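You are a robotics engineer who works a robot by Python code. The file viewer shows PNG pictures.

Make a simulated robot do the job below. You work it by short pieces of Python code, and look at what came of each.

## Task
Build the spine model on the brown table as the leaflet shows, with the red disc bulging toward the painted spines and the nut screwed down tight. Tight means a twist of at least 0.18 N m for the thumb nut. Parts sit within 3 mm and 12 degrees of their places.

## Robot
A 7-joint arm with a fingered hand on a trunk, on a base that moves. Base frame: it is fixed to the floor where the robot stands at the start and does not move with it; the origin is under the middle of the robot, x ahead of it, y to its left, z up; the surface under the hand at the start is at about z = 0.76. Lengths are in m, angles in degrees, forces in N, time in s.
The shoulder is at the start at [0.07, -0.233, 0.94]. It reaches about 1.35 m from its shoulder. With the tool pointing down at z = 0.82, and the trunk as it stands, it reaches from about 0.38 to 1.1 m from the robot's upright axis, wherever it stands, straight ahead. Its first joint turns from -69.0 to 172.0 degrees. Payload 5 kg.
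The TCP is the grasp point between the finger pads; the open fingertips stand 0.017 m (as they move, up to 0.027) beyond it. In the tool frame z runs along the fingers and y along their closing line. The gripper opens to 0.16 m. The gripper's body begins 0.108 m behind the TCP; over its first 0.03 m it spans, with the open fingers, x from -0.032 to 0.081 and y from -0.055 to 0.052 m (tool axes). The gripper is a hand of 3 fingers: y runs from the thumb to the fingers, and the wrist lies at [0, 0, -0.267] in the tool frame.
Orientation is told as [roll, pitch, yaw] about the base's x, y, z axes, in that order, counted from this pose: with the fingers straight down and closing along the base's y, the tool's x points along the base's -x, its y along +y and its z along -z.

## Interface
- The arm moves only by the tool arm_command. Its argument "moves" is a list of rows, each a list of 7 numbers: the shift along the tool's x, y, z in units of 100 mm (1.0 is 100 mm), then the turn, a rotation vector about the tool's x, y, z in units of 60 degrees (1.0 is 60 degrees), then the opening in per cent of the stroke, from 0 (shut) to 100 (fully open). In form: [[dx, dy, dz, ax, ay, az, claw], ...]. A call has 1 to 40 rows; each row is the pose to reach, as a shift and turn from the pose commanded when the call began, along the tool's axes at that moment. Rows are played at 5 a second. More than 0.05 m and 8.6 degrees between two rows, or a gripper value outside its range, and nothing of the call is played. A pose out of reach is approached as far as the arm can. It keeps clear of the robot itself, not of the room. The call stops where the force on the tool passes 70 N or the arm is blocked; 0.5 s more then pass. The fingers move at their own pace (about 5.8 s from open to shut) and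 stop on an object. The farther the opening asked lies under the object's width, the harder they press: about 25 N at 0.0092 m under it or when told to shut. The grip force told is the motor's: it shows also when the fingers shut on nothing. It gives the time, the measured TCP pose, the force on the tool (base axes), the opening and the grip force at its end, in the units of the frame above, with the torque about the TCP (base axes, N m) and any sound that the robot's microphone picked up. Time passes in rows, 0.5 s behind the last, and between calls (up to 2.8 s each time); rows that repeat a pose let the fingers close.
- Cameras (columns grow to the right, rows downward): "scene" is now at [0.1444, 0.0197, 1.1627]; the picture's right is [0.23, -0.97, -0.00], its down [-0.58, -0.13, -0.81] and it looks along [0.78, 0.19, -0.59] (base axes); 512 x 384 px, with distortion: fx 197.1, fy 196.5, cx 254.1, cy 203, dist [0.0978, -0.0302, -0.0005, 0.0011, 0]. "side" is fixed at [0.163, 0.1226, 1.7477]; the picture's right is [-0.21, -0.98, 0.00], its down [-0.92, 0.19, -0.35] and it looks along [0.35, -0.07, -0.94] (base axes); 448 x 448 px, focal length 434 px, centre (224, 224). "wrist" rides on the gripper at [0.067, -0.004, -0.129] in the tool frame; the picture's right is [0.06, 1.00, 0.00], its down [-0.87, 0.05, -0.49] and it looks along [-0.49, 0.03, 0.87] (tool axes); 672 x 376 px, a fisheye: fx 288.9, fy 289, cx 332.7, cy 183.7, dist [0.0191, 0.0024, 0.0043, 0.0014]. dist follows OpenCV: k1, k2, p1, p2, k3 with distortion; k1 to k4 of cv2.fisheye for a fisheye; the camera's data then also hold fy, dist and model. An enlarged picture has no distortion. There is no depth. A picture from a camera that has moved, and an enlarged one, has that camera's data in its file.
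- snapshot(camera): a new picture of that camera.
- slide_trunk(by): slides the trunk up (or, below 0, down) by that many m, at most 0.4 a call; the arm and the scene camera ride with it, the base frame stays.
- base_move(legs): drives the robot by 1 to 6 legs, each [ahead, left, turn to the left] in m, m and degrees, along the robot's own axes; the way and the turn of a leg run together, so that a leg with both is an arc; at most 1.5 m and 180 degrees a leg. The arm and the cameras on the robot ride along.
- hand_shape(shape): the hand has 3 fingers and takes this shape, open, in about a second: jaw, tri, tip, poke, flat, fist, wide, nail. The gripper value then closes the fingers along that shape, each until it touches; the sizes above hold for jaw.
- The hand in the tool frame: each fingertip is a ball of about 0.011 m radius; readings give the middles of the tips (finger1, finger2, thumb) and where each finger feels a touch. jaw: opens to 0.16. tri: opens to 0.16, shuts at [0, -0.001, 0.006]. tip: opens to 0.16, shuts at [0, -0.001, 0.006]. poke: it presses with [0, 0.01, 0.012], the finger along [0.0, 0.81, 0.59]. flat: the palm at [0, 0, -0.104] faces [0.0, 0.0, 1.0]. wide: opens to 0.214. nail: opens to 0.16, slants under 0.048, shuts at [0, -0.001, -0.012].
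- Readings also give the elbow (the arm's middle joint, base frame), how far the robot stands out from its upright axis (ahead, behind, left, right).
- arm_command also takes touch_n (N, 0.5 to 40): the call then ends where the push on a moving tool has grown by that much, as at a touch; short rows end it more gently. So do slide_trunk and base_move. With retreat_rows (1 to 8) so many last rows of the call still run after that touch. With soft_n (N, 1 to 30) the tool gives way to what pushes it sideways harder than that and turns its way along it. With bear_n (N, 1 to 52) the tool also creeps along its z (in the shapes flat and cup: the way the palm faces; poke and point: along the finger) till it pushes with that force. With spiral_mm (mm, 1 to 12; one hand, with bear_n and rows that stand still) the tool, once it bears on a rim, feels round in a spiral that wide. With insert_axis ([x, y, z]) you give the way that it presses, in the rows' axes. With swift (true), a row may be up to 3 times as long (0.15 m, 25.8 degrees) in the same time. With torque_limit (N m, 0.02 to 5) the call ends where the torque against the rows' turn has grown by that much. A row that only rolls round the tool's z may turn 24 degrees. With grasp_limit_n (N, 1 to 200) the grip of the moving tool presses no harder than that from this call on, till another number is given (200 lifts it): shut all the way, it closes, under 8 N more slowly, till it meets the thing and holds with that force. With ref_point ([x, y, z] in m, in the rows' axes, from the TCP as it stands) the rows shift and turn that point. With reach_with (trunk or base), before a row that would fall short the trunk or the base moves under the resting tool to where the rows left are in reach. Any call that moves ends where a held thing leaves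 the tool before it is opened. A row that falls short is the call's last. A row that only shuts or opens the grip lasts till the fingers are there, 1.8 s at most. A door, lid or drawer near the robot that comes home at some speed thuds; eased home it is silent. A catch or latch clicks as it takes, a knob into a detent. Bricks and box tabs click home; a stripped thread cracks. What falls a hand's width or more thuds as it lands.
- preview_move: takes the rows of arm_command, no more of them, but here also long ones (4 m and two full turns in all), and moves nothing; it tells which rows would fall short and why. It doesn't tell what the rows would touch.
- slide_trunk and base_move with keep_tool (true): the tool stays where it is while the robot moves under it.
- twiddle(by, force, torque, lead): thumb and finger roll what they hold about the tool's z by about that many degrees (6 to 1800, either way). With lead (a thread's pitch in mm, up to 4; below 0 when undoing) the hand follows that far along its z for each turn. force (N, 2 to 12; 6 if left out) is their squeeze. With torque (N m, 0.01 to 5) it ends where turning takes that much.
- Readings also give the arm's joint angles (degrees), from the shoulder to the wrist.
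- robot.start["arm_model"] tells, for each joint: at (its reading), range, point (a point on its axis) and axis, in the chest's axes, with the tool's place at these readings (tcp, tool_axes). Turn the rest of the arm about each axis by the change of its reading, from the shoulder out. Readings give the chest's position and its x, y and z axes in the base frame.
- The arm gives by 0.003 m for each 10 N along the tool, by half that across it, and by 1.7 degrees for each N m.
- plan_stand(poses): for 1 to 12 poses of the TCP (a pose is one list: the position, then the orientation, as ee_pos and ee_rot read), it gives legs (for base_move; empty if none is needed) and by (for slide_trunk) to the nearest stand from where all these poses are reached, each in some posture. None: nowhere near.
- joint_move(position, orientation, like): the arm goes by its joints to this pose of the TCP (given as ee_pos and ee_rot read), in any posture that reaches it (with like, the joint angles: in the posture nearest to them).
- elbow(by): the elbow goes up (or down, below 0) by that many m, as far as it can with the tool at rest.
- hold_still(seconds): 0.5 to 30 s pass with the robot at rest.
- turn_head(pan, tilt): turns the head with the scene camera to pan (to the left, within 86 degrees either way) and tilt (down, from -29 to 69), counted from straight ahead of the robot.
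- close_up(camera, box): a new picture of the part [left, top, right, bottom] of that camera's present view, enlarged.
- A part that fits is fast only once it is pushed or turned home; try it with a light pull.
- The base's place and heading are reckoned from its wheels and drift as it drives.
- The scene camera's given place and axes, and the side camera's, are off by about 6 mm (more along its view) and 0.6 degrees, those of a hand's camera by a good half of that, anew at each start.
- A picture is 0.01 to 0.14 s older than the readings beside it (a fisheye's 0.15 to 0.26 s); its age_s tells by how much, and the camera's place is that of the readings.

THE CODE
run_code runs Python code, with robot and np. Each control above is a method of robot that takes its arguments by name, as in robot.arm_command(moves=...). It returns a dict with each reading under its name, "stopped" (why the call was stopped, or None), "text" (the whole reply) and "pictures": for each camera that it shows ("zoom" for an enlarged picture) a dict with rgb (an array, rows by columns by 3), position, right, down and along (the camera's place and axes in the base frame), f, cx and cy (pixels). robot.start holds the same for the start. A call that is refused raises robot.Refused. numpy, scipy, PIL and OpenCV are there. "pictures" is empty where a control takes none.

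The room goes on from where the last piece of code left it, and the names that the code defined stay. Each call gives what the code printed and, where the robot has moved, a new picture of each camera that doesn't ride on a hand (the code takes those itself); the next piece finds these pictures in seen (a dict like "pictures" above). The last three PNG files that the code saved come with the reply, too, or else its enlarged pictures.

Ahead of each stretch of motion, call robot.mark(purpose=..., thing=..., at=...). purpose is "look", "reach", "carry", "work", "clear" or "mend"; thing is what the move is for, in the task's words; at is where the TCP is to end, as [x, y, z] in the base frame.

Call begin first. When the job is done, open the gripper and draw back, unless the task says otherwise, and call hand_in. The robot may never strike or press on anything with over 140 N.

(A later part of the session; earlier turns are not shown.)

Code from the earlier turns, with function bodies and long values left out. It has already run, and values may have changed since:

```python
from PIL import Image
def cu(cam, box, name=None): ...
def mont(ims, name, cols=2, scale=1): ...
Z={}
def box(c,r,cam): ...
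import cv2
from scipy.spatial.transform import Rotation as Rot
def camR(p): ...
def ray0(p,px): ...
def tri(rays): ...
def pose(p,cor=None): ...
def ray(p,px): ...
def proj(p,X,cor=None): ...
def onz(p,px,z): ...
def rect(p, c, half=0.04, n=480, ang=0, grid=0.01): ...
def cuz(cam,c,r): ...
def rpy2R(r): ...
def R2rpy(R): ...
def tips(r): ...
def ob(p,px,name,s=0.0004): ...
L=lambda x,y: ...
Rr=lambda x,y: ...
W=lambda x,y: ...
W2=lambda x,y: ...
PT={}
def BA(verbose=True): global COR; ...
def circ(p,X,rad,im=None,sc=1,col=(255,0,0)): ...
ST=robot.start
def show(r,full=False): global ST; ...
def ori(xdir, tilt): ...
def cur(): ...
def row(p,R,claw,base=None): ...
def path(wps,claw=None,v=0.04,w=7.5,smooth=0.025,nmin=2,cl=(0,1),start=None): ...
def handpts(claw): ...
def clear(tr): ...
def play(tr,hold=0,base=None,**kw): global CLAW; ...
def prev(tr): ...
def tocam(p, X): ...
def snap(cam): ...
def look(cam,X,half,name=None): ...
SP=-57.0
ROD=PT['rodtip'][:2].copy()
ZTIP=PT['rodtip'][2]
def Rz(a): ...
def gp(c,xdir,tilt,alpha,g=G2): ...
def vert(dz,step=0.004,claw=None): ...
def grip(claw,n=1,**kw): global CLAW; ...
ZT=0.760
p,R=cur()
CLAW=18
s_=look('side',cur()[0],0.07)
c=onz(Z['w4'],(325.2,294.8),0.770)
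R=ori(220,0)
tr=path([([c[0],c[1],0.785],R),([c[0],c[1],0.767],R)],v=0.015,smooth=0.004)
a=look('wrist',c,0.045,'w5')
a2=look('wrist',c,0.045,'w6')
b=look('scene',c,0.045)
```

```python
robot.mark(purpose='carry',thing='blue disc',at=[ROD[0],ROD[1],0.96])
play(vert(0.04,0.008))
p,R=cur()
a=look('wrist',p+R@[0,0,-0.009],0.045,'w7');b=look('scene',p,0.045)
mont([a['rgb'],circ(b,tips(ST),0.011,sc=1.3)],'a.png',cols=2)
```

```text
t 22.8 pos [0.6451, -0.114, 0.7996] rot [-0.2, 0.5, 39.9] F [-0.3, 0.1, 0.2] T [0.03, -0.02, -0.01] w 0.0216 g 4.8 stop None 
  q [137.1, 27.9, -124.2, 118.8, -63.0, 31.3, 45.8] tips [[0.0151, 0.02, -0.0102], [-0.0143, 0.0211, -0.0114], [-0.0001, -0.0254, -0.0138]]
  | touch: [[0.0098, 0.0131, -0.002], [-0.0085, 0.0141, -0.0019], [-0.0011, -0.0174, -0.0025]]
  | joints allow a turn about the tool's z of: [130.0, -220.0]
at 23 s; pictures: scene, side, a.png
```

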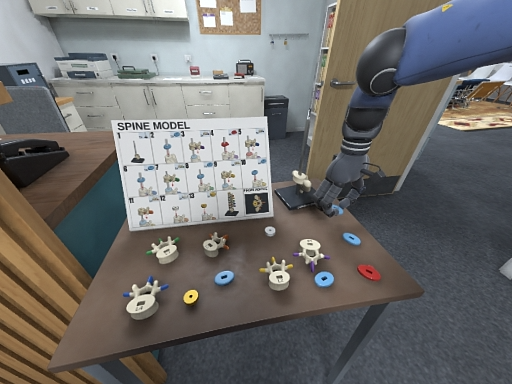

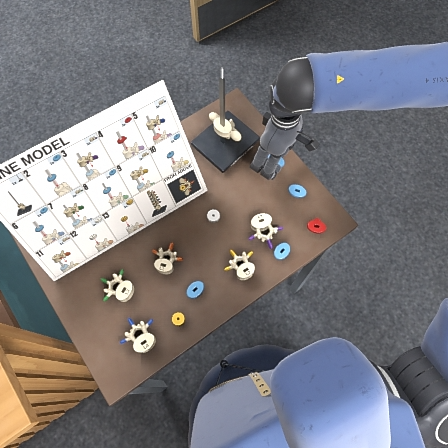

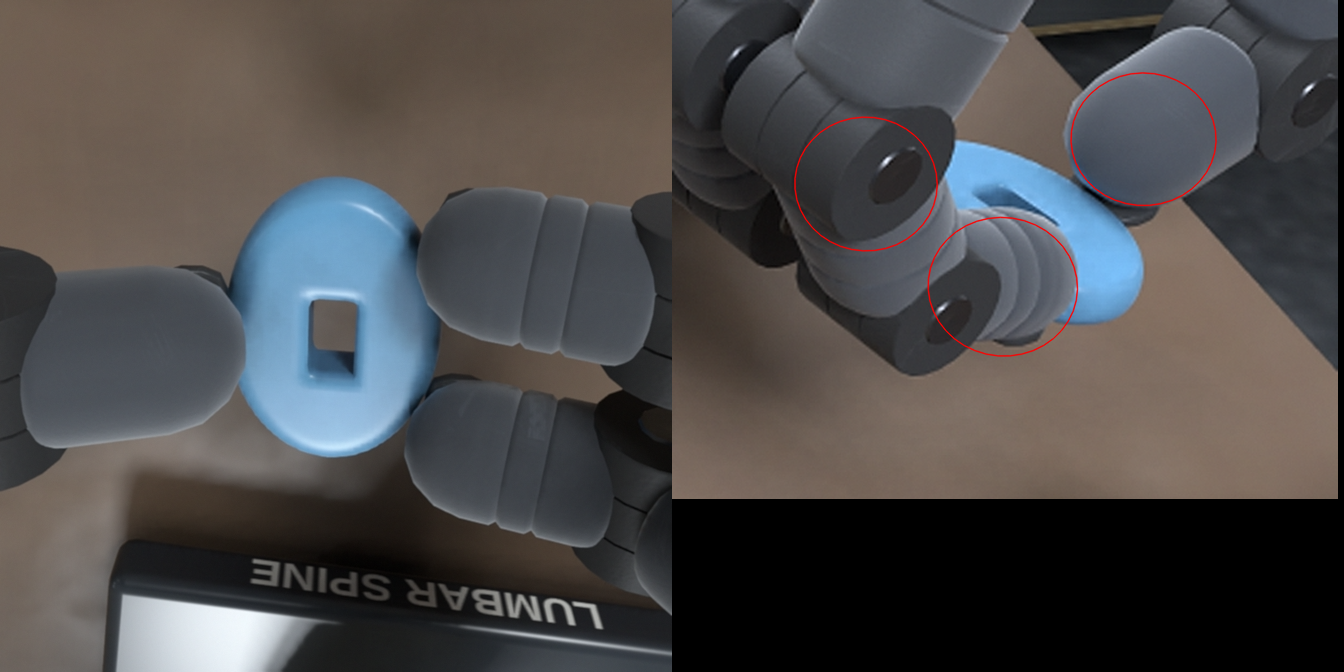

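```python
def hd(a): return np.array([np.cos(np.radians(a)),np.sin(np.radians(a)),0.])
RT=lambda z:np.r_[ROD,z]
Rd=ori(SP+270-1.5,0)
tr=path([([0.66,-0.085,1.075],ori(215,0)),(RT(ZTIP+0.018)+0.038*hd(213),Rd)],v=0.03,smooth=0.025)
if prev(tr) and clear(tr).min()>0.008:
    play(tr)
    p,R=cur()
    a=look('wrist',(p+RT(ZTIP))/2,0.04,'w8');b=look('scene',RT(ZTIP),0.04,'s8');s_=look('side',RT(ZTIP),0.05,'d8')
    mont([circ(a,RT(ZTIP),0.003),circ(b,RT(ZTIP),0.003,sc=1.75),circ(s_,RT(ZTIP),0.003,sc=1.5)],'a.png',cols=2)
```

```text
14 rows; clear rod/leaflet/table [0.0098 0.1209 0.0309] reach ok
t 26.0 pos [0.7078, -0.0203, 1.0764] rot [0.1, -0.2, 31.7] F [-0.5, -0.2, 0.4] T [0.02, 0.0, 0.01] w 0.0216 g 4.9 stop None 
  q [152.1, 10.9, -127.2, 89.6, -72.7, 60.0, 35.5] tips [[0.0151, 0.02, -0.0102], [-0.0143, 0.0211, -0.0114], [-0.0001, -0.0254, -0.0138]]
  | touch: [[0.0088, 0.0129, -0.0022], [-0.0092, 0.0139, -0.0021], [-0.0012, -0.0173, -0.0037]]
  | joints allow a turn about the tool's z of: [140.0, -220.0]
at 26 s; pictures: scene, side, a.png
```

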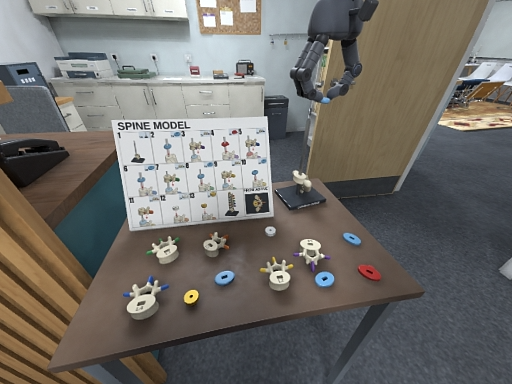

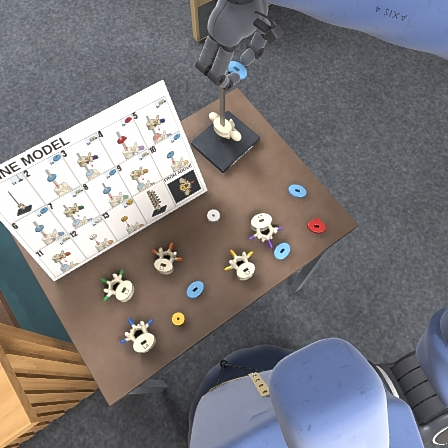

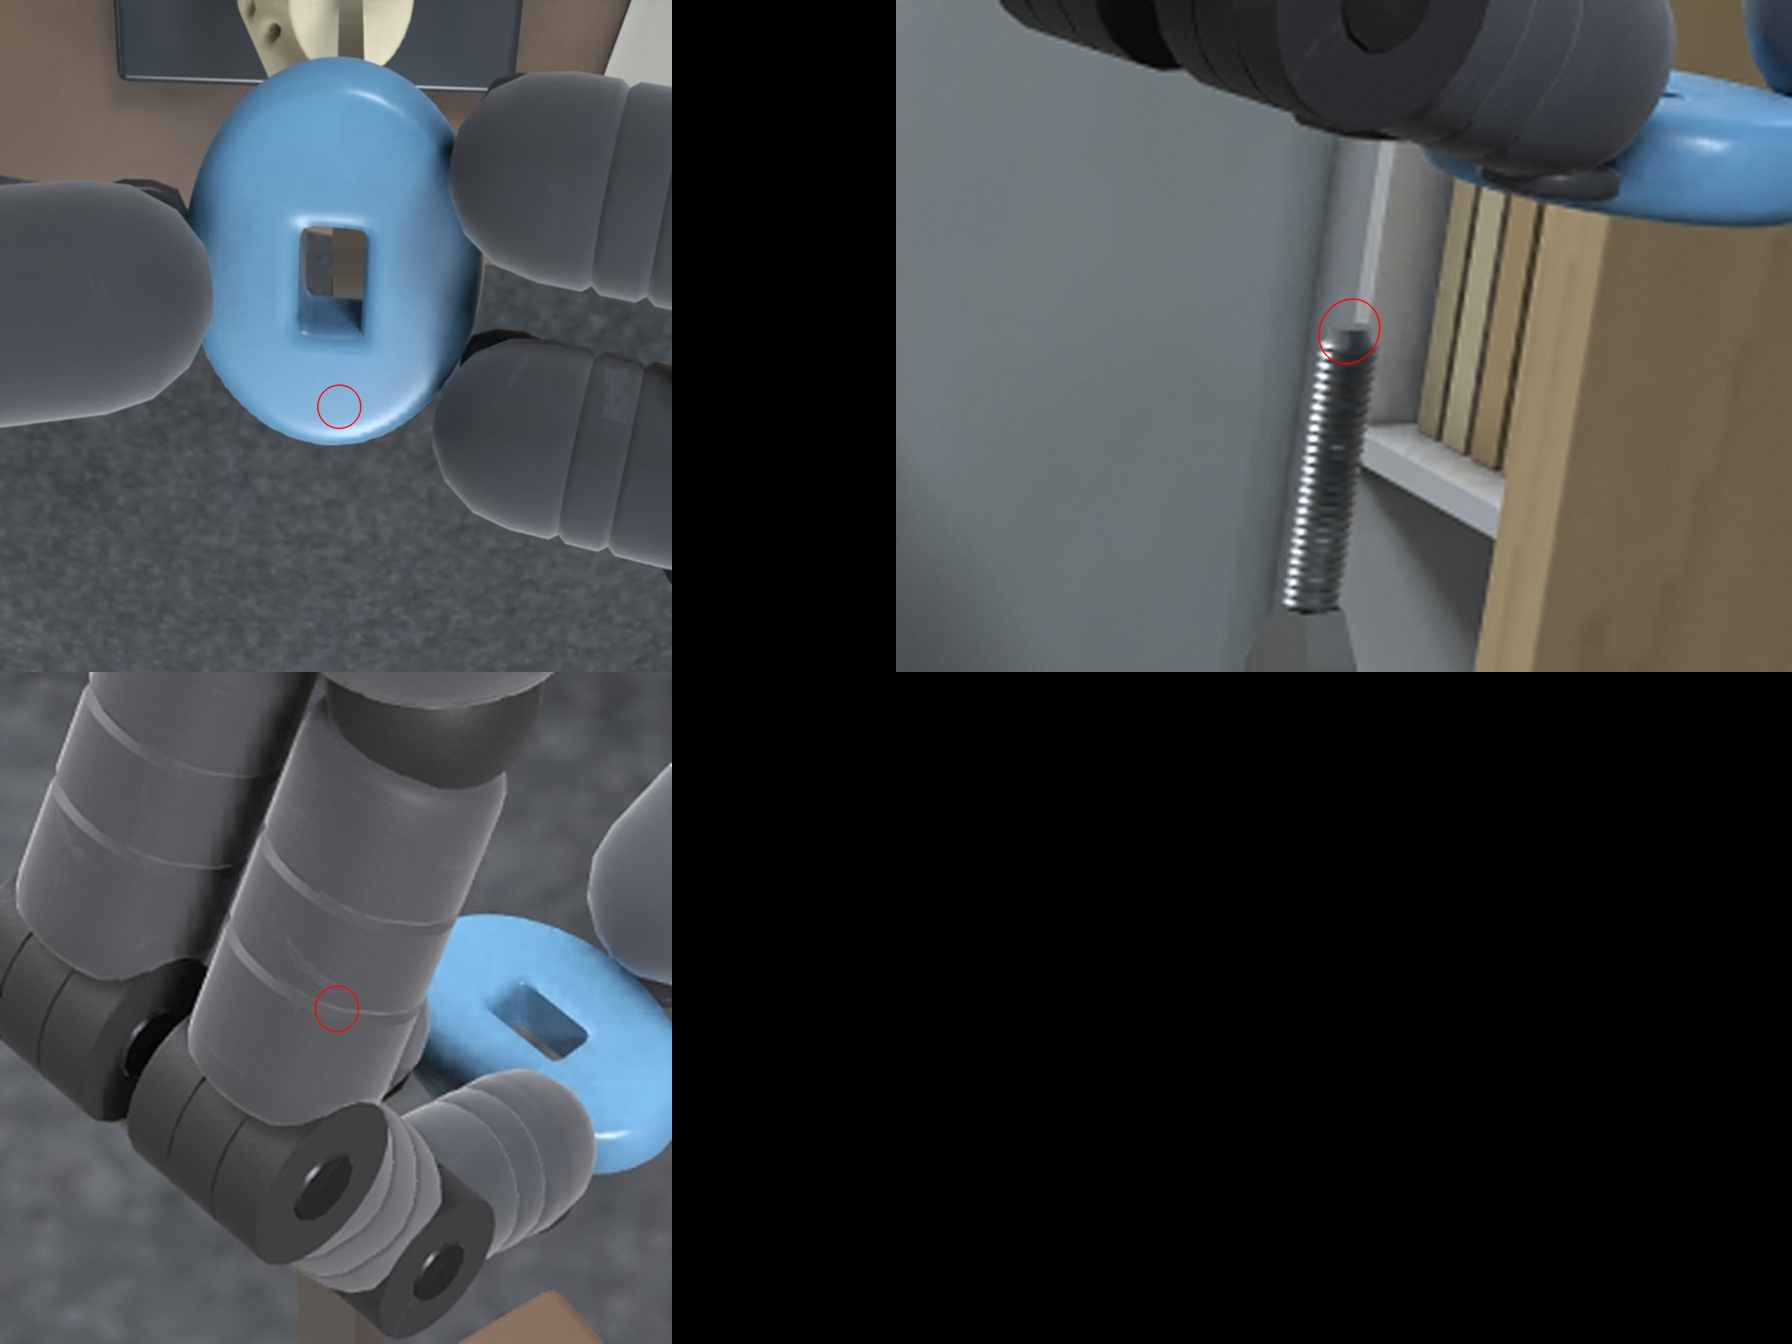

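```python
def img(p,sc=1):
    im=np.asarray(p['rgb']).astype('uint8').copy()
    return cv2.resize(im,None,fx=sc,fy=sc,interpolation=cv2.INTER_CUBIC) if sc!=1 else im
def poly(p,im,X,closed=True,col=(255,0,0)):
    sc=im.shape[0]/p['rgb'].shape[0];q=(proj(p,np.array(X))+0.5)*sc-0.5
    cv2.polylines(im,[(q*16).astype('int32')],closed,col,1,cv2.LINE_AA,4);return im
def ell(c,u,v,n=48):
    a=np.linspace(0,2*np.pi,n)[:,None];return np.array(c)+np.cos(a)*u+np.sin(a)*v
def rec(c,u,v): return [c+u+v,c+u-v,c-u-v,c-u+v]
def drawrod(p,im,zb=0.856,off=np.zeros(3)):
    u=hd(SP)*0.003;v=hd(SP+90)*0.006
    for q in rec(off,u,v): poly(p,im,[RT(zb)+q,RT(ZTIP-0.04)+q],False)
    poly(p,im,rec(RT(zb)+off,u,v));poly(p,im,ell(RT(ZTIP)+off,hd(0)*0.002,hd(90)*0.002));poly(p,im,ell(RT(ZTIP-0.002)+off,hd(0)*0.003,hd(90)*0.003));poly(p,im,ell(RT(ZTIP-0.03)+off,hd(0)*0.003,hd(90)*0.003))
    return im
x,e=tri([ray(Z['w8'],(333,284)),ray(Z['d8'],(360,234))]);p,R=cur();print(x,e,R.T@(x-p))
def intool(pic,px,z):
    p,R=np.array(pic['st']['ee_pos']),rpy2R(pic['st']['ee_rot']);o,d=ray(pic,px);o=R.T@(o-p);d=R.T@d;return o+d*(z-o[2])/d[2]
print(intool(Z['w8'],(333,284),-0.0075))
a=look('wrist',RT(0.93),0.07,'w9');b=look('scene',RT(0.87),0.04,'s9');s_=look('side',RT(0.87),0.06,'d9')
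mont([drawrod(a,img(a)),drawrod(b,img(b,1.75)),drawrod(s_,img(s_,1.5)),rect(Z['w8'],p+R@intool(Z['w8'],(333,284),-0.0075),0.03,660,SP+90)],'a.png')
```

```text
[ 0.7093 -0.0197  1.0829] [np.float64(0.0008229579468678942), np.float64(0.0008229579468680578)] [-0.0016 -0.0002 -0.0065]
[-0.002  -0.0002 -0.0075]
at 26 s; pictures: a.png
```

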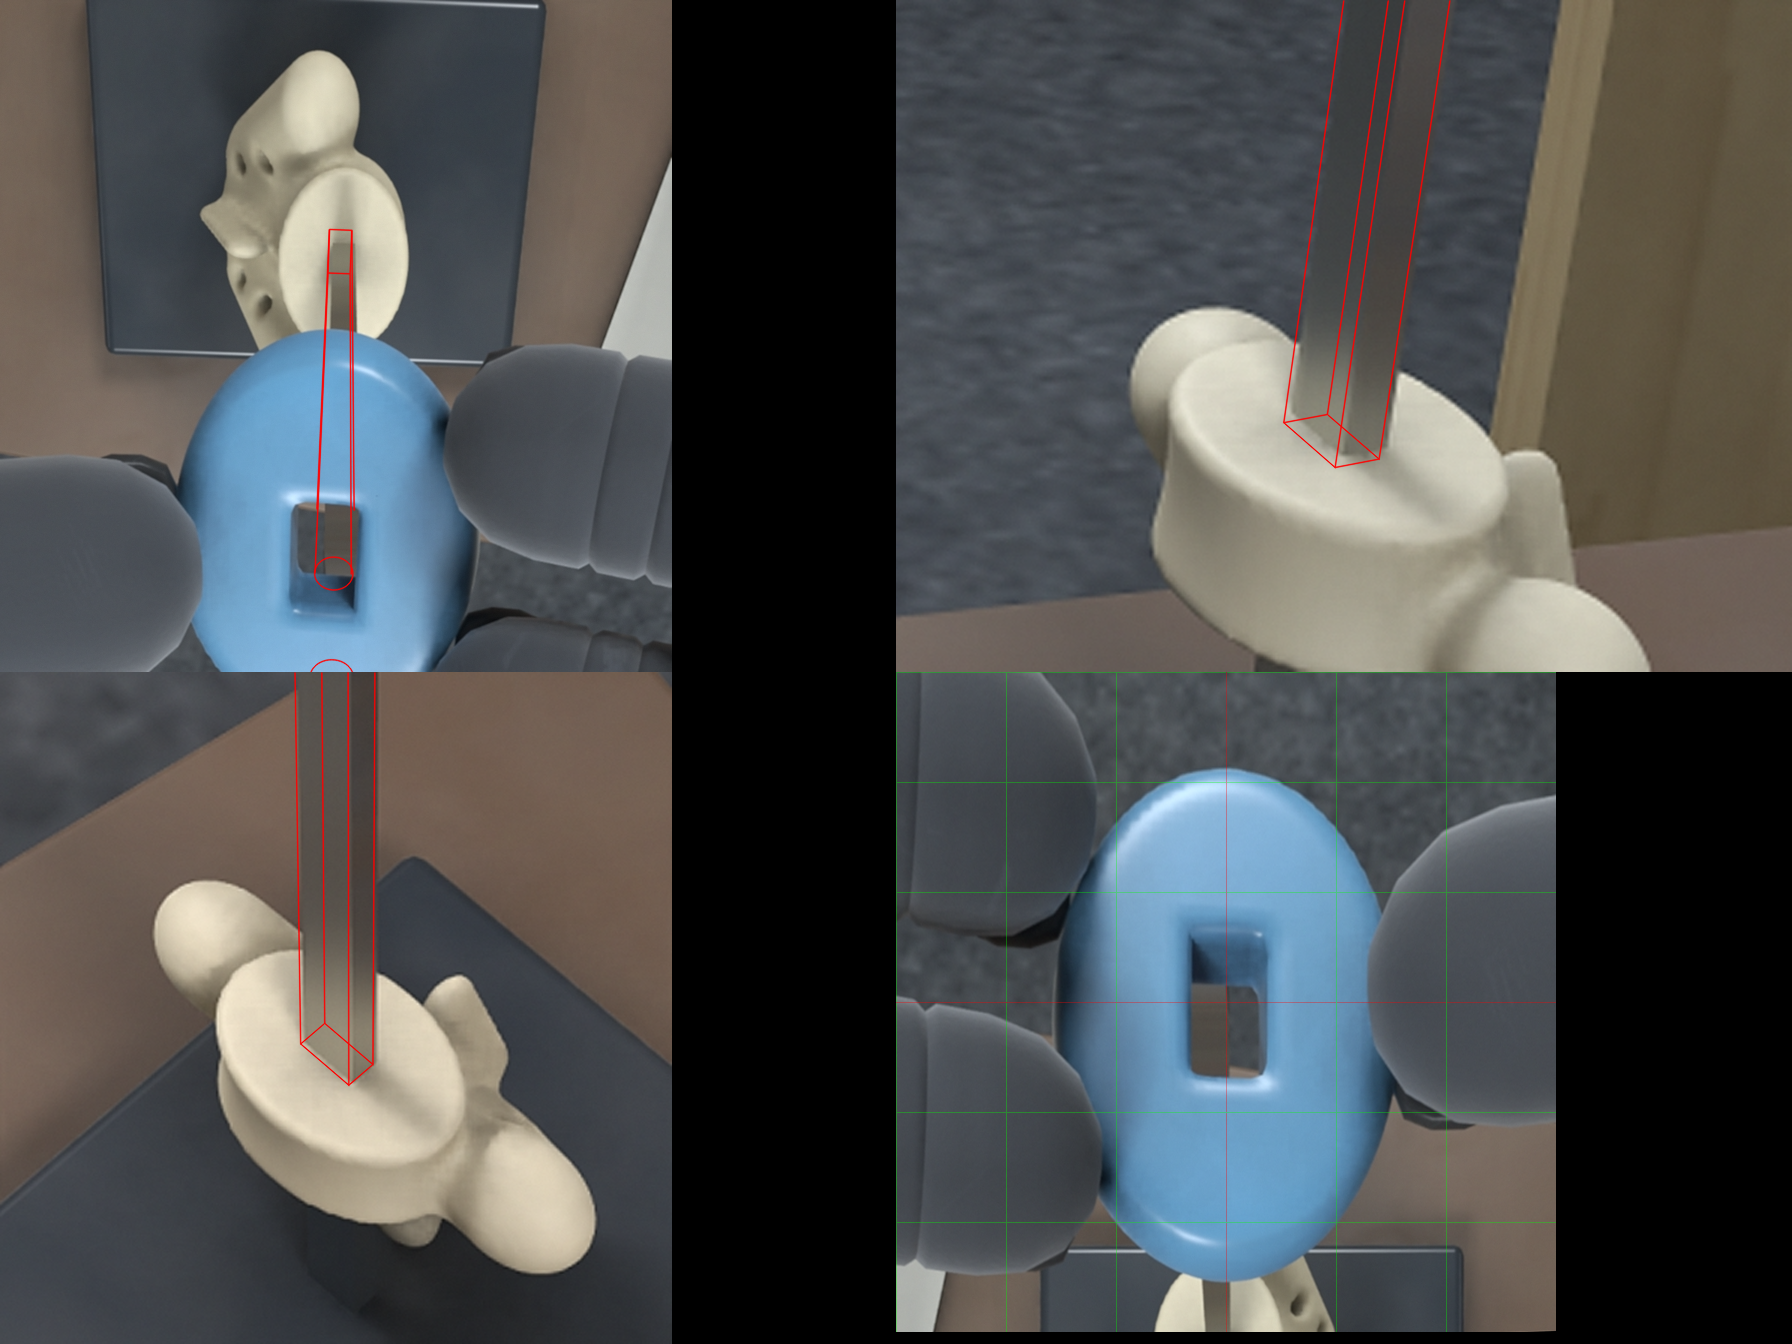

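```python
SL=np.array([-0.0018,-0.0002,-0.007])
p,R=cur()
tgt=RT(ZTIP+0.0035+0.0095)+0.0011*hd(123)+0.001*hd(33)-R@SL
tr=path([(np.r_[tgt[:2],tgt[2]+0.008],R),(tgt,R)],v=0.012,smooth=0.005)
play(tr);print(tgt)
def hover(name,half=0.022):
    p,R=cur();c=p+R@SL
    a=look('wrist',c,half,name+'w');b=look('scene',RT(ZTIP),0.035,name+'s');s_=look('side',c,0.05,name+'d')
    ims=[]
    for q,sc in((a,1),(b,1.75),(s_,1.5)):
        im=img(q,sc)
        poly(q,im,ell(RT(ZTIP-0.002),hd(0)*0.003,hd(90)*0.003))
        poly(q,im,rec(c,hd(SP)*0.0036,hd(SP+90)*0.0066),col=(0,255,0));poly(q,im,[c,c-[0,0,0.03]],col=(0,255,0))
        ims.append(im)
    M=np.concatenate([i[:672] for i in ims],1);Image.fromarray(M).save(name+'.png')
hover('h')
```

```text
t 27.5 pos [0.7362, 0.0024, 1.0589] rot [0.1, -0.3, 31.8] F [-0.4, 0.0, 0.2] T [0.06, 0.01, -0.01] w 0.0216 g 4.6 stop None 
  q [149.1, 8.2, -127.4, 85.7, -72.2, 59.3, 35.2] tips [[0.0151, 0.02, -0.0102], [-0.0143, 0.0211, -0.0114], [-0.0001, -0.0254, -0.0138]]
  | touch: [[0.0093, 0.0126, -0.0023], [-0.0089, 0.0137, -0.0022], [-0.0014, -0.0172, -0.0033]]
  | joints allow a turn about the tool's z of: [140.0, -220.0]
[0.7379 0.0023 1.0614]
at 28 s; pictures: scene, side
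```

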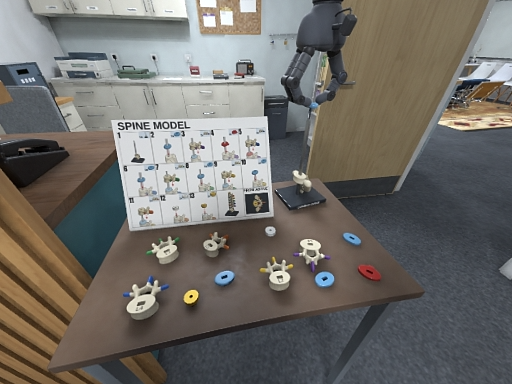

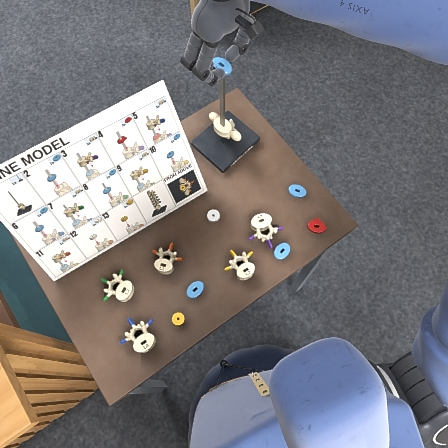

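View /workdir/runs/start0/h.png

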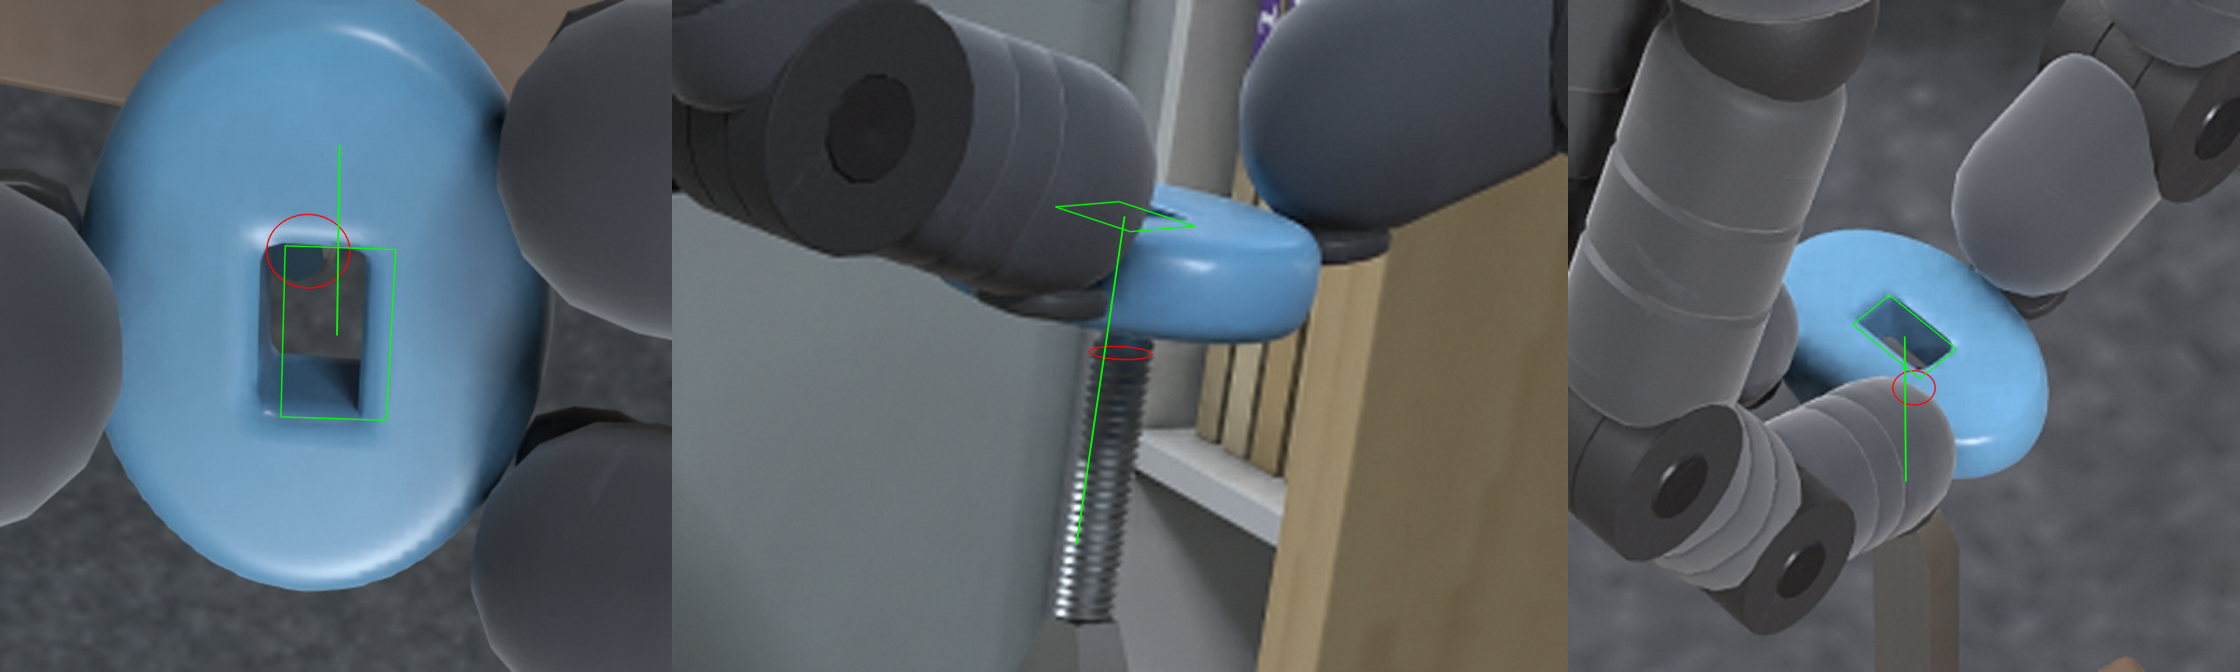

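```python
for k in ['w1','w1b1','w2','w3','w4','w5','w6','w7','w8','w9','hw']:
    q=Z[k];p,R=np.array(q['st']['ee_pos']),rpy2R(q['st']['ee_rot'])
    print(k,R.T@(q['position']-p)*1000,np.degrees(Rot.from_matrix(R.T@camR(q)).as_rotvec()),q['f'],q['cx'],q['cy'],q['age_s'])
print(np.array([(333-Z['w8']['cx'])/Z['w8']['f'],(284-Z['w8']['cy'])/Z['w8']['f']]),np.array([(313-Z['hw']['cx'])/Z['hw']['f'],(332-Z['hw']['cy'])/Z['hw']['f']]))
r=robot.snapshot(camera='wrist');print(r['text']);print(r.keys())
```

```text
w1 [  66.8329   -4.2105 -129.519 ] [-23.5223 -22.2739  84.2748] 578.8 344.2 471.7 0.181
w1b1 [  66.8329   -4.2105 -129.519 ] [-23.5223 -22.2739  84.2748] 1711.1 354.2 777.3 0.181
w2 [  66.604    -3.6146 -129.4472] [-23.6175 -22.3666  84.3159] 1014.9 360.3 491.4 0.207
w3 [  65.4745   -4.7487 -129.4082] [-23.5343 -22.1882  84.2305] 1006.1 339.2 464.2 0.208
w4 [  67.6474   -6.2055 -128.4902] [-23.6268 -22.1221  84.2637] 769.4 336.0 386.4 0.179
w5 [  67.1896   -5.4416 -129.4907] [-23.7508 -22.1614  84.3492] 925.6 331.5 313.1 0.187
w6 [  67.1044   -5.4544 -129.608 ] [-23.6833 -22.1362  84.3639] 922.7 329.7 314.6 0.196
w7 [  65.722    -3.8034 -129.7189] [-23.619  -22.1443  84.4343] 921.1 352.3 326.6 0.19
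w8 [  65.6427   -3.2638 -129.5358] [-23.6164 -22.1753  84.3742] 1276.9 360.3 264.5 0.209
w9 [  65.6427   -3.2638 -129.5358] [-23.6164 -22.1753  84.3742] 1302.3 353.0 541.2 0.209
hw [  65.4093   -4.4527 -129.2522] [-23.4256 -22.1589  84.4592] 2029.9 357.1 304.6 0.203
[-0.0214  0.0153] [-0.0217  0.0135]
taken
dict_keys(['stopped', 'text', 'taken', 'pictures'])
at 28 s; pictures: none, as the robot has not moved
```

```python
ks=['w1','w2','w3','w4','w5','w7','w8','hw']
CT=np.mean([rpy2R(Z[k]['st']['ee_rot']).T@(Z[k]['position']-Z[k]['st']['ee_pos']) for k in ks],0)
CR=Rot.from_matrix([rpy2R(Z[k]['st']['ee_rot']).T@camR(Z[k]) for k in ks]).mean().as_matrix()
def toolpic(pic):
    q=dict(pic);q['position']=CT;q['R0']=CR;return q
def intool(pic,px,z): return onz(toolpic(pic),px,z)
s=intool(Z['hw'],(313,332),-0.007);t_=intool(Z['hw'],(297,256),0.0035);print(CT,s,t_,t_-s)
SL=s
d=t_-s
rows=[[d[0]*10,d[1]*10,0,0,0,0,0]]+[[d[0]*10,d[1]*10,0.02*i,0,0,0,0] for i in range(1,8)]
show(robot.arm_command(moves=rows,touch_n=1.5))
def hover(name='h',half=0.022):
    p,R=cur();c=p+R@SL
    a=look('wrist',c,half,name+'w');b=look('scene',(c+RT(ZTIP))/2,0.035+abs(c[2]-ZTIP)/2,name+'s');s_=look('side',c,0.05,name+'d')
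    ims=[img(a)]
    for q,sc in((b,1.75),(s_,1.5)):
        im=img(q,sc)
        poly(q,im,ell(RT(ZTIP-0.002),hd(0)*0.003,hd(90)*0.003))
        poly(q,im,rec(c,hd(SP)*0.0036,hd(SP+90)*0.0066),col=(0,255,0));poly(q,im,[c,c-[0,0,0.04]],col=(0,255,0))
        ims.append(im)
    M=np.concatenate([i[:672] for i in ims],1)
    global NP;NP+=1
    Image.fromarray(M[:,:672+896]).save(f'h{NP}.png');Image.fromarray(M[:,672+896:]).save(f'hd{NP}.png')
NP=0
hover()
```

```text
[ 0.0663 -0.0045 -0.1294] [-0.0012 -0.0015 -0.007 ] [-0.0011 -0.0029  0.0035] [ 0.0001 -0.0013  0.0105]
t 29.9 pos [0.7367, 0.0014, 1.0469] rot [0.1, -0.3, 31.8] F [0.1, 0.2, -0.1] T [0.01, 0.0, -0.01] w 0.0216 g 5.0 stop stopped in row 8: the force on the tool changed by as much as was asked; the commanded pose now lies on the row's line, as far along as the tool got 
  q [148.2, 9.2, -126.5, 87.2, -71.6, 57.6, 36.6] tips [[0.0148, 0.0205, -0.0124], [-0.0143, 0.0211, -0.0114], [-0.0001, -0.0254, -0.0138]]
  | touch: [[0.0092, 0.0129, -0.0022], [-0.0085, 0.0139, -0.0019], [-0.0004, -0.0177, -0.0018]]
  | joints allow a turn about the tool's z of: [140.0, -230.0]
  | stopped in row 8: the force on the tool changed by as much as was asked; the commanded pose now lies on the row's line, as far along as the tool got
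at 30 s; pictures: scene, side, h1.png, hd1.png
```

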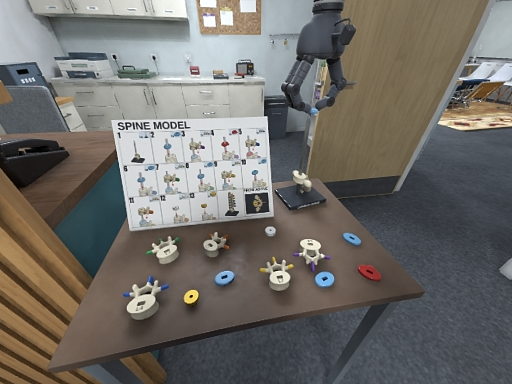

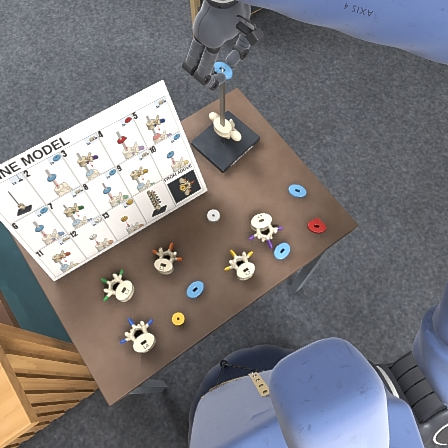

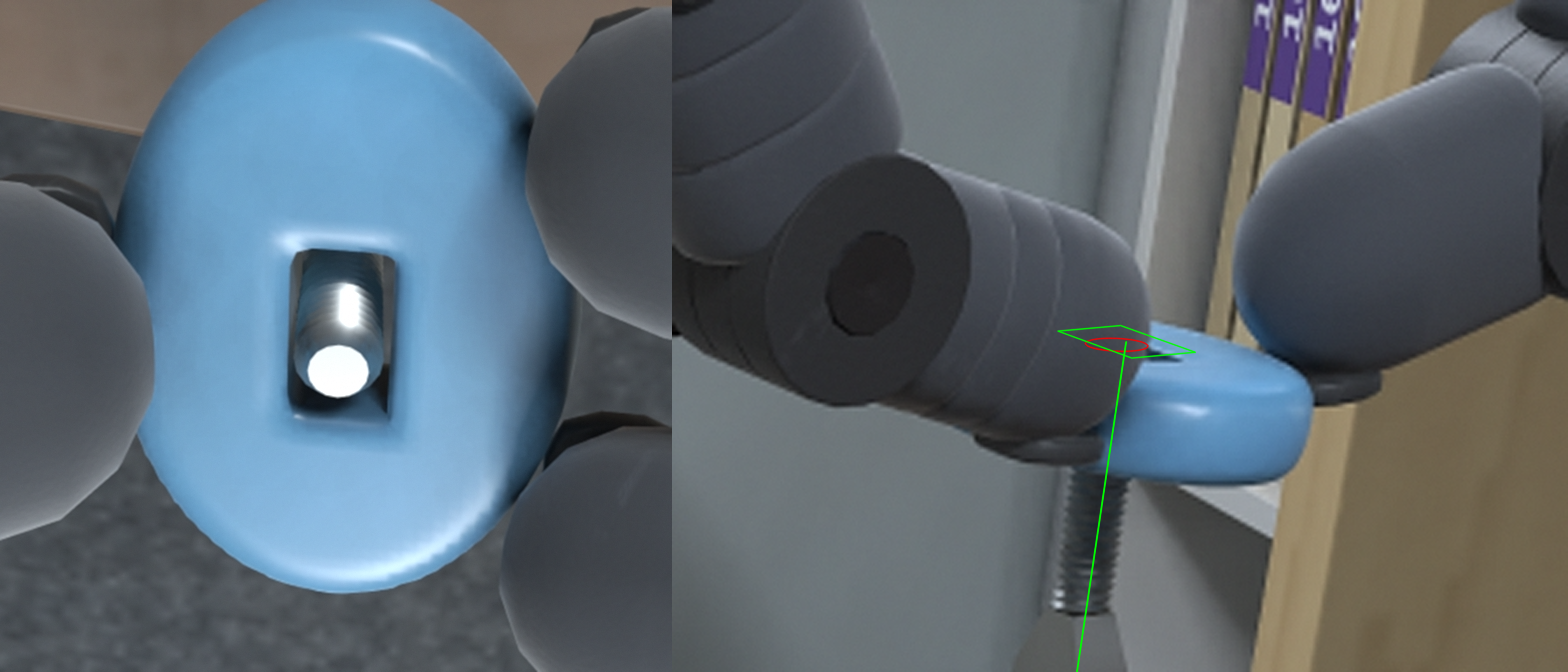

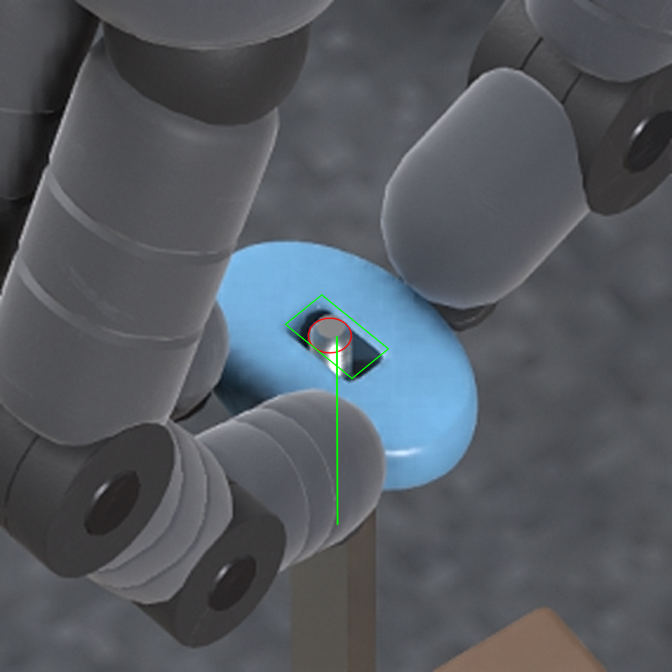

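```python
p,R=cur();q=p+R@[-0.0012,-0.0002,0]
tr=[(np.r_[q[:2],z],R,CLAW) for z in np.linspace(p[2],0.960,19)[1:]]
play(tr,touch_n=3)
def view(half=0.09):
    global NP;NP+=1
    p,R=cur();c=p+R@SL
    a=look('wrist',c,0.04,'vw');b=look('scene',RT((c[2]+ZTIP)/2+0.005),half,'vs')
    Image.fromarray(np.concatenate([img(a),img(b,1.75)],1)).save(f'v{NP}.png')
view()
```

```text
t 33.5 pos [0.7381, 0.0017, 0.9815] rot [0.1, -0.3, 31.8] F [-1.6, 0.2, -0.3] T [-0.03, 0.0, -0.02] w 0.0209 g 4.8 stop stopped in row 15: the force on the tool changed by as much as was asked; the commanded pose now lies on the row's line, as far along as the tool got 
  q [143.5, 12.0, -123.4, 92.3, -69.2, 50.6, 42.3] tips [[0.0146, 0.0207, -0.011], [-0.0143, 0.0211, -0.0114], [-0.0001, -0.0254, -0.0138]]
  | touch: [[0.0095, 0.0133, -0.0019], [-0.009, 0.0144, -0.002], [-0.0008, -0.0171, -0.0018]]
  | joints allow a turn about the tool's z of: [130.0, -230.0]
  | stopped in row 15: the force on the tool changed by as much as was asked; the commanded pose now lies on the row's line, as far along as the tool got
at 33 s; pictures: scene, side, v2.png
```

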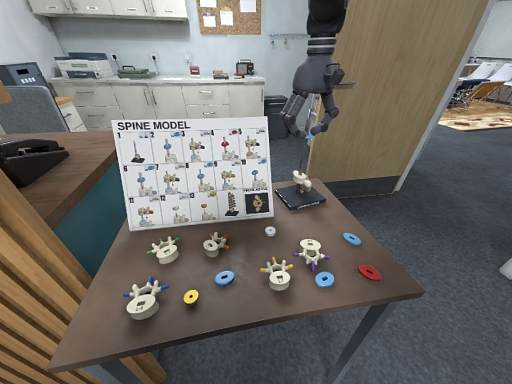

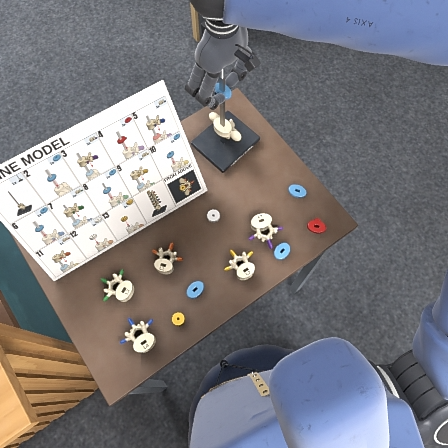

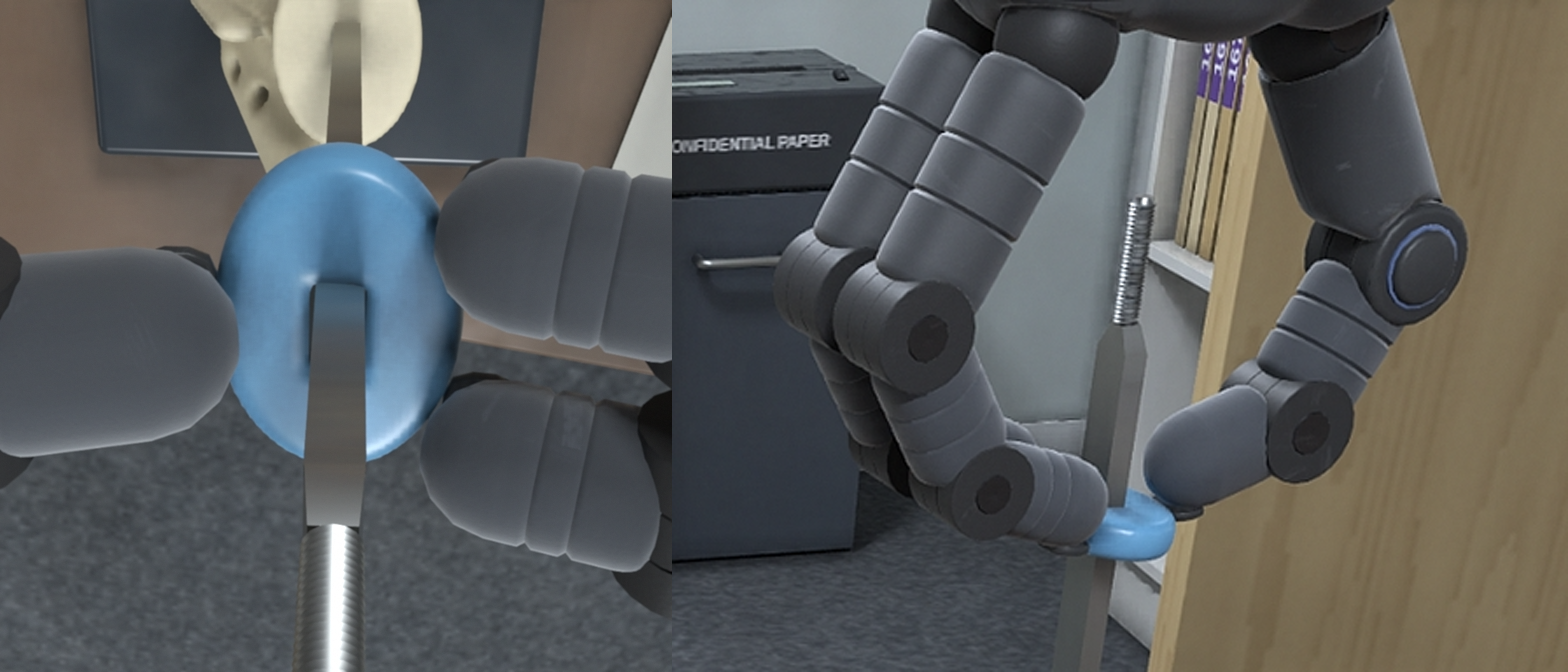

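```python
p,R=cur();q=p+[-0.0008,0,0]
tr=[(np.r_[q[:2],z],R,CLAW) for z in np.linspace(p[2],0.957,6)[1:]]
r=play(tr,touch_n=4)
if abs(ST['ee_pos'][2]-0.957)<0.004:
    robot.mark(purpose='clear',thing='blue disc',at=[q[0],q[1],1.08])
    grip(26,1)
view(0.14)
```

```text
t 34.9 pos [0.7371, 0.002, 0.9574] rot [0.1, -0.3, 31.7] F [1.4, -1.1, -0.4] T [-0.01, -0.01, -0.01] w 0.0212 g 5.0 stop None 
  q [141.8, 12.8, -122.5, 94.2, -68.4, 48.2, 44.3] tips [[0.015, 0.0199, -0.0119], [-0.0153, 0.0197, -0.0113], [-0.0001, -0.0254, -0.0138]]
  | touch: [[0.0092, 0.0112, -0.0023], [-0.0091, 0.0129, -0.002], [-0.0005, -0.0175, -0.0025]]
  | joints allow a turn about the tool's z of: [130.0, -230.0]
t 36.0 pos [0.7377, 0.0033, 0.9578] rot [0.1, -0.2, 31.7] F [-0.6, 0.0, 0.5] T [-0.01, -0.04, 0.0] w 0.0454 g 0.0 stop None 
  q [141.8, 12.9, -122.5, 94.2, -68.3, 48.2, 44.3] tips [[0.0148, 0.0315, -0.0107], [-0.0149, 0.0313, -0.0118], [0.0001, -0.0327, -0.0132]]
  | mean force: [0.48, -0.72, 0.02]
  | joints allow a turn about the tool's z of: [130.0, -230.0]
at 36 s; pictures: scene, side, v3.png
```

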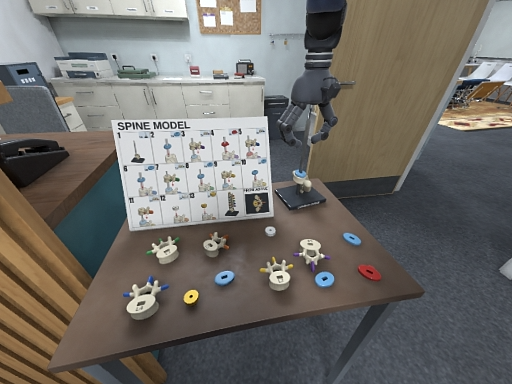

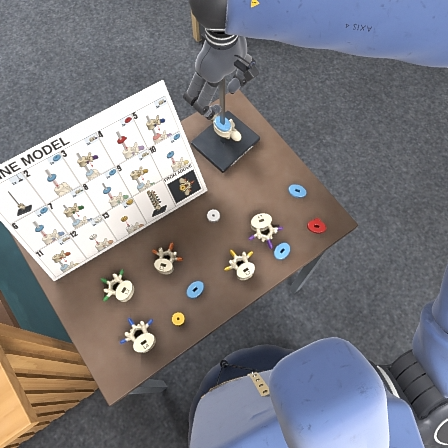

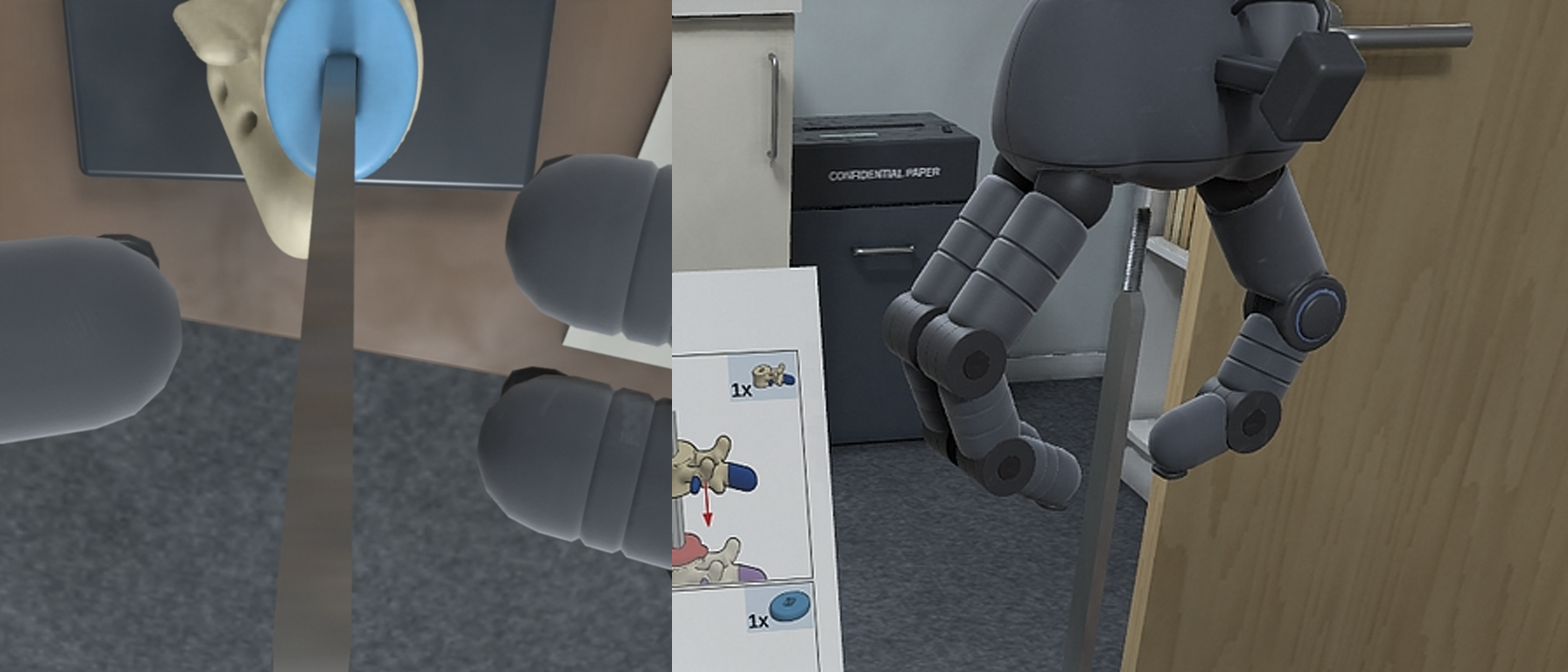

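```python
def loc(X,c,ang): d=X-c; return np.array([d@hd(ang),d@hd(ang+90),X[2]-ZT])*1000
for n,a,b in [('Ltip',(120,309),(139,205)),('Lb',(155,291),(172,203)),('Rtip',(376,224),(379,222)),('Rb',(341,231),(348,215)),('Lsup',(193,298),(204,198)),('Rsup',(322,251),(327,205))]:
    x,e=tri([ray(Z['p2_side'],a),ray(Z['p2_scene'],b)]);print(n,loc(x,PT['purple2'],186),e[0])
for n,a,b in [('L2 Lb',(136,687-448),(163,552-384)),('L2 Rb',(282,588-448),(323,532-384))]:
    x,e=tri([ray(Z['yellow_side'],a),ray(Z['yellow_scene'],b)]);print(n,loc(x,PT['yellow'],22),e[0])
for n,a,b in [('L1 Lb',(598-448,615-448),(746-512,524-384)),('L1 Rb',(762-448,663-448),(834-512,591-384))]:
    x,e=tri([ray(Z['orange_side'],a),ray(Z['orange_scene'],b)]);print(n,loc(x,PT['orange'],-29),e[0])
a=look('scene',RT(0.865),0.035);b=look('side',PT['purple2'],0.07);c_=look('scene',PT['blueV'],0.04)
mont([img(a,1.5),rect(b,PT['purple2'],0.06,576,186),img(c_,1.5)],'c1.png',cols=3)
```

```text
Ltip [ 31.7771 -39.498   18.9522] 5.02644268405286e-06
Lb [ 29.7801 -28.0325  19.233 ] 0.00015799064328369917
Rtip [30.4972 41.1941 20.0836] 0.0002443462461565762
Rb [29.7652 30.5172 21.3411] 4.262894575876463e-05
Lsup [ 40.0745 -20.6235  35.3081] 0.0003281567541476508
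Rsup [38.0413 19.8089 35.0825] 5.922580239216731e-05
L2 Lb [25.7041 25.8463 21.1259] 0.0002505343178453613
L2 Rb [ 26.9216 -26.9194  18.1432] 0.0006400835486119933
L1 Lb [24.2502 25.5918 21.0711] 2.8441175014071734e-05
L1 Rb [ 24.2964 -24.8067  21.6094] 1.8209247576360035e-05
at 36 s; pictures: none, as the robot has not moved
```

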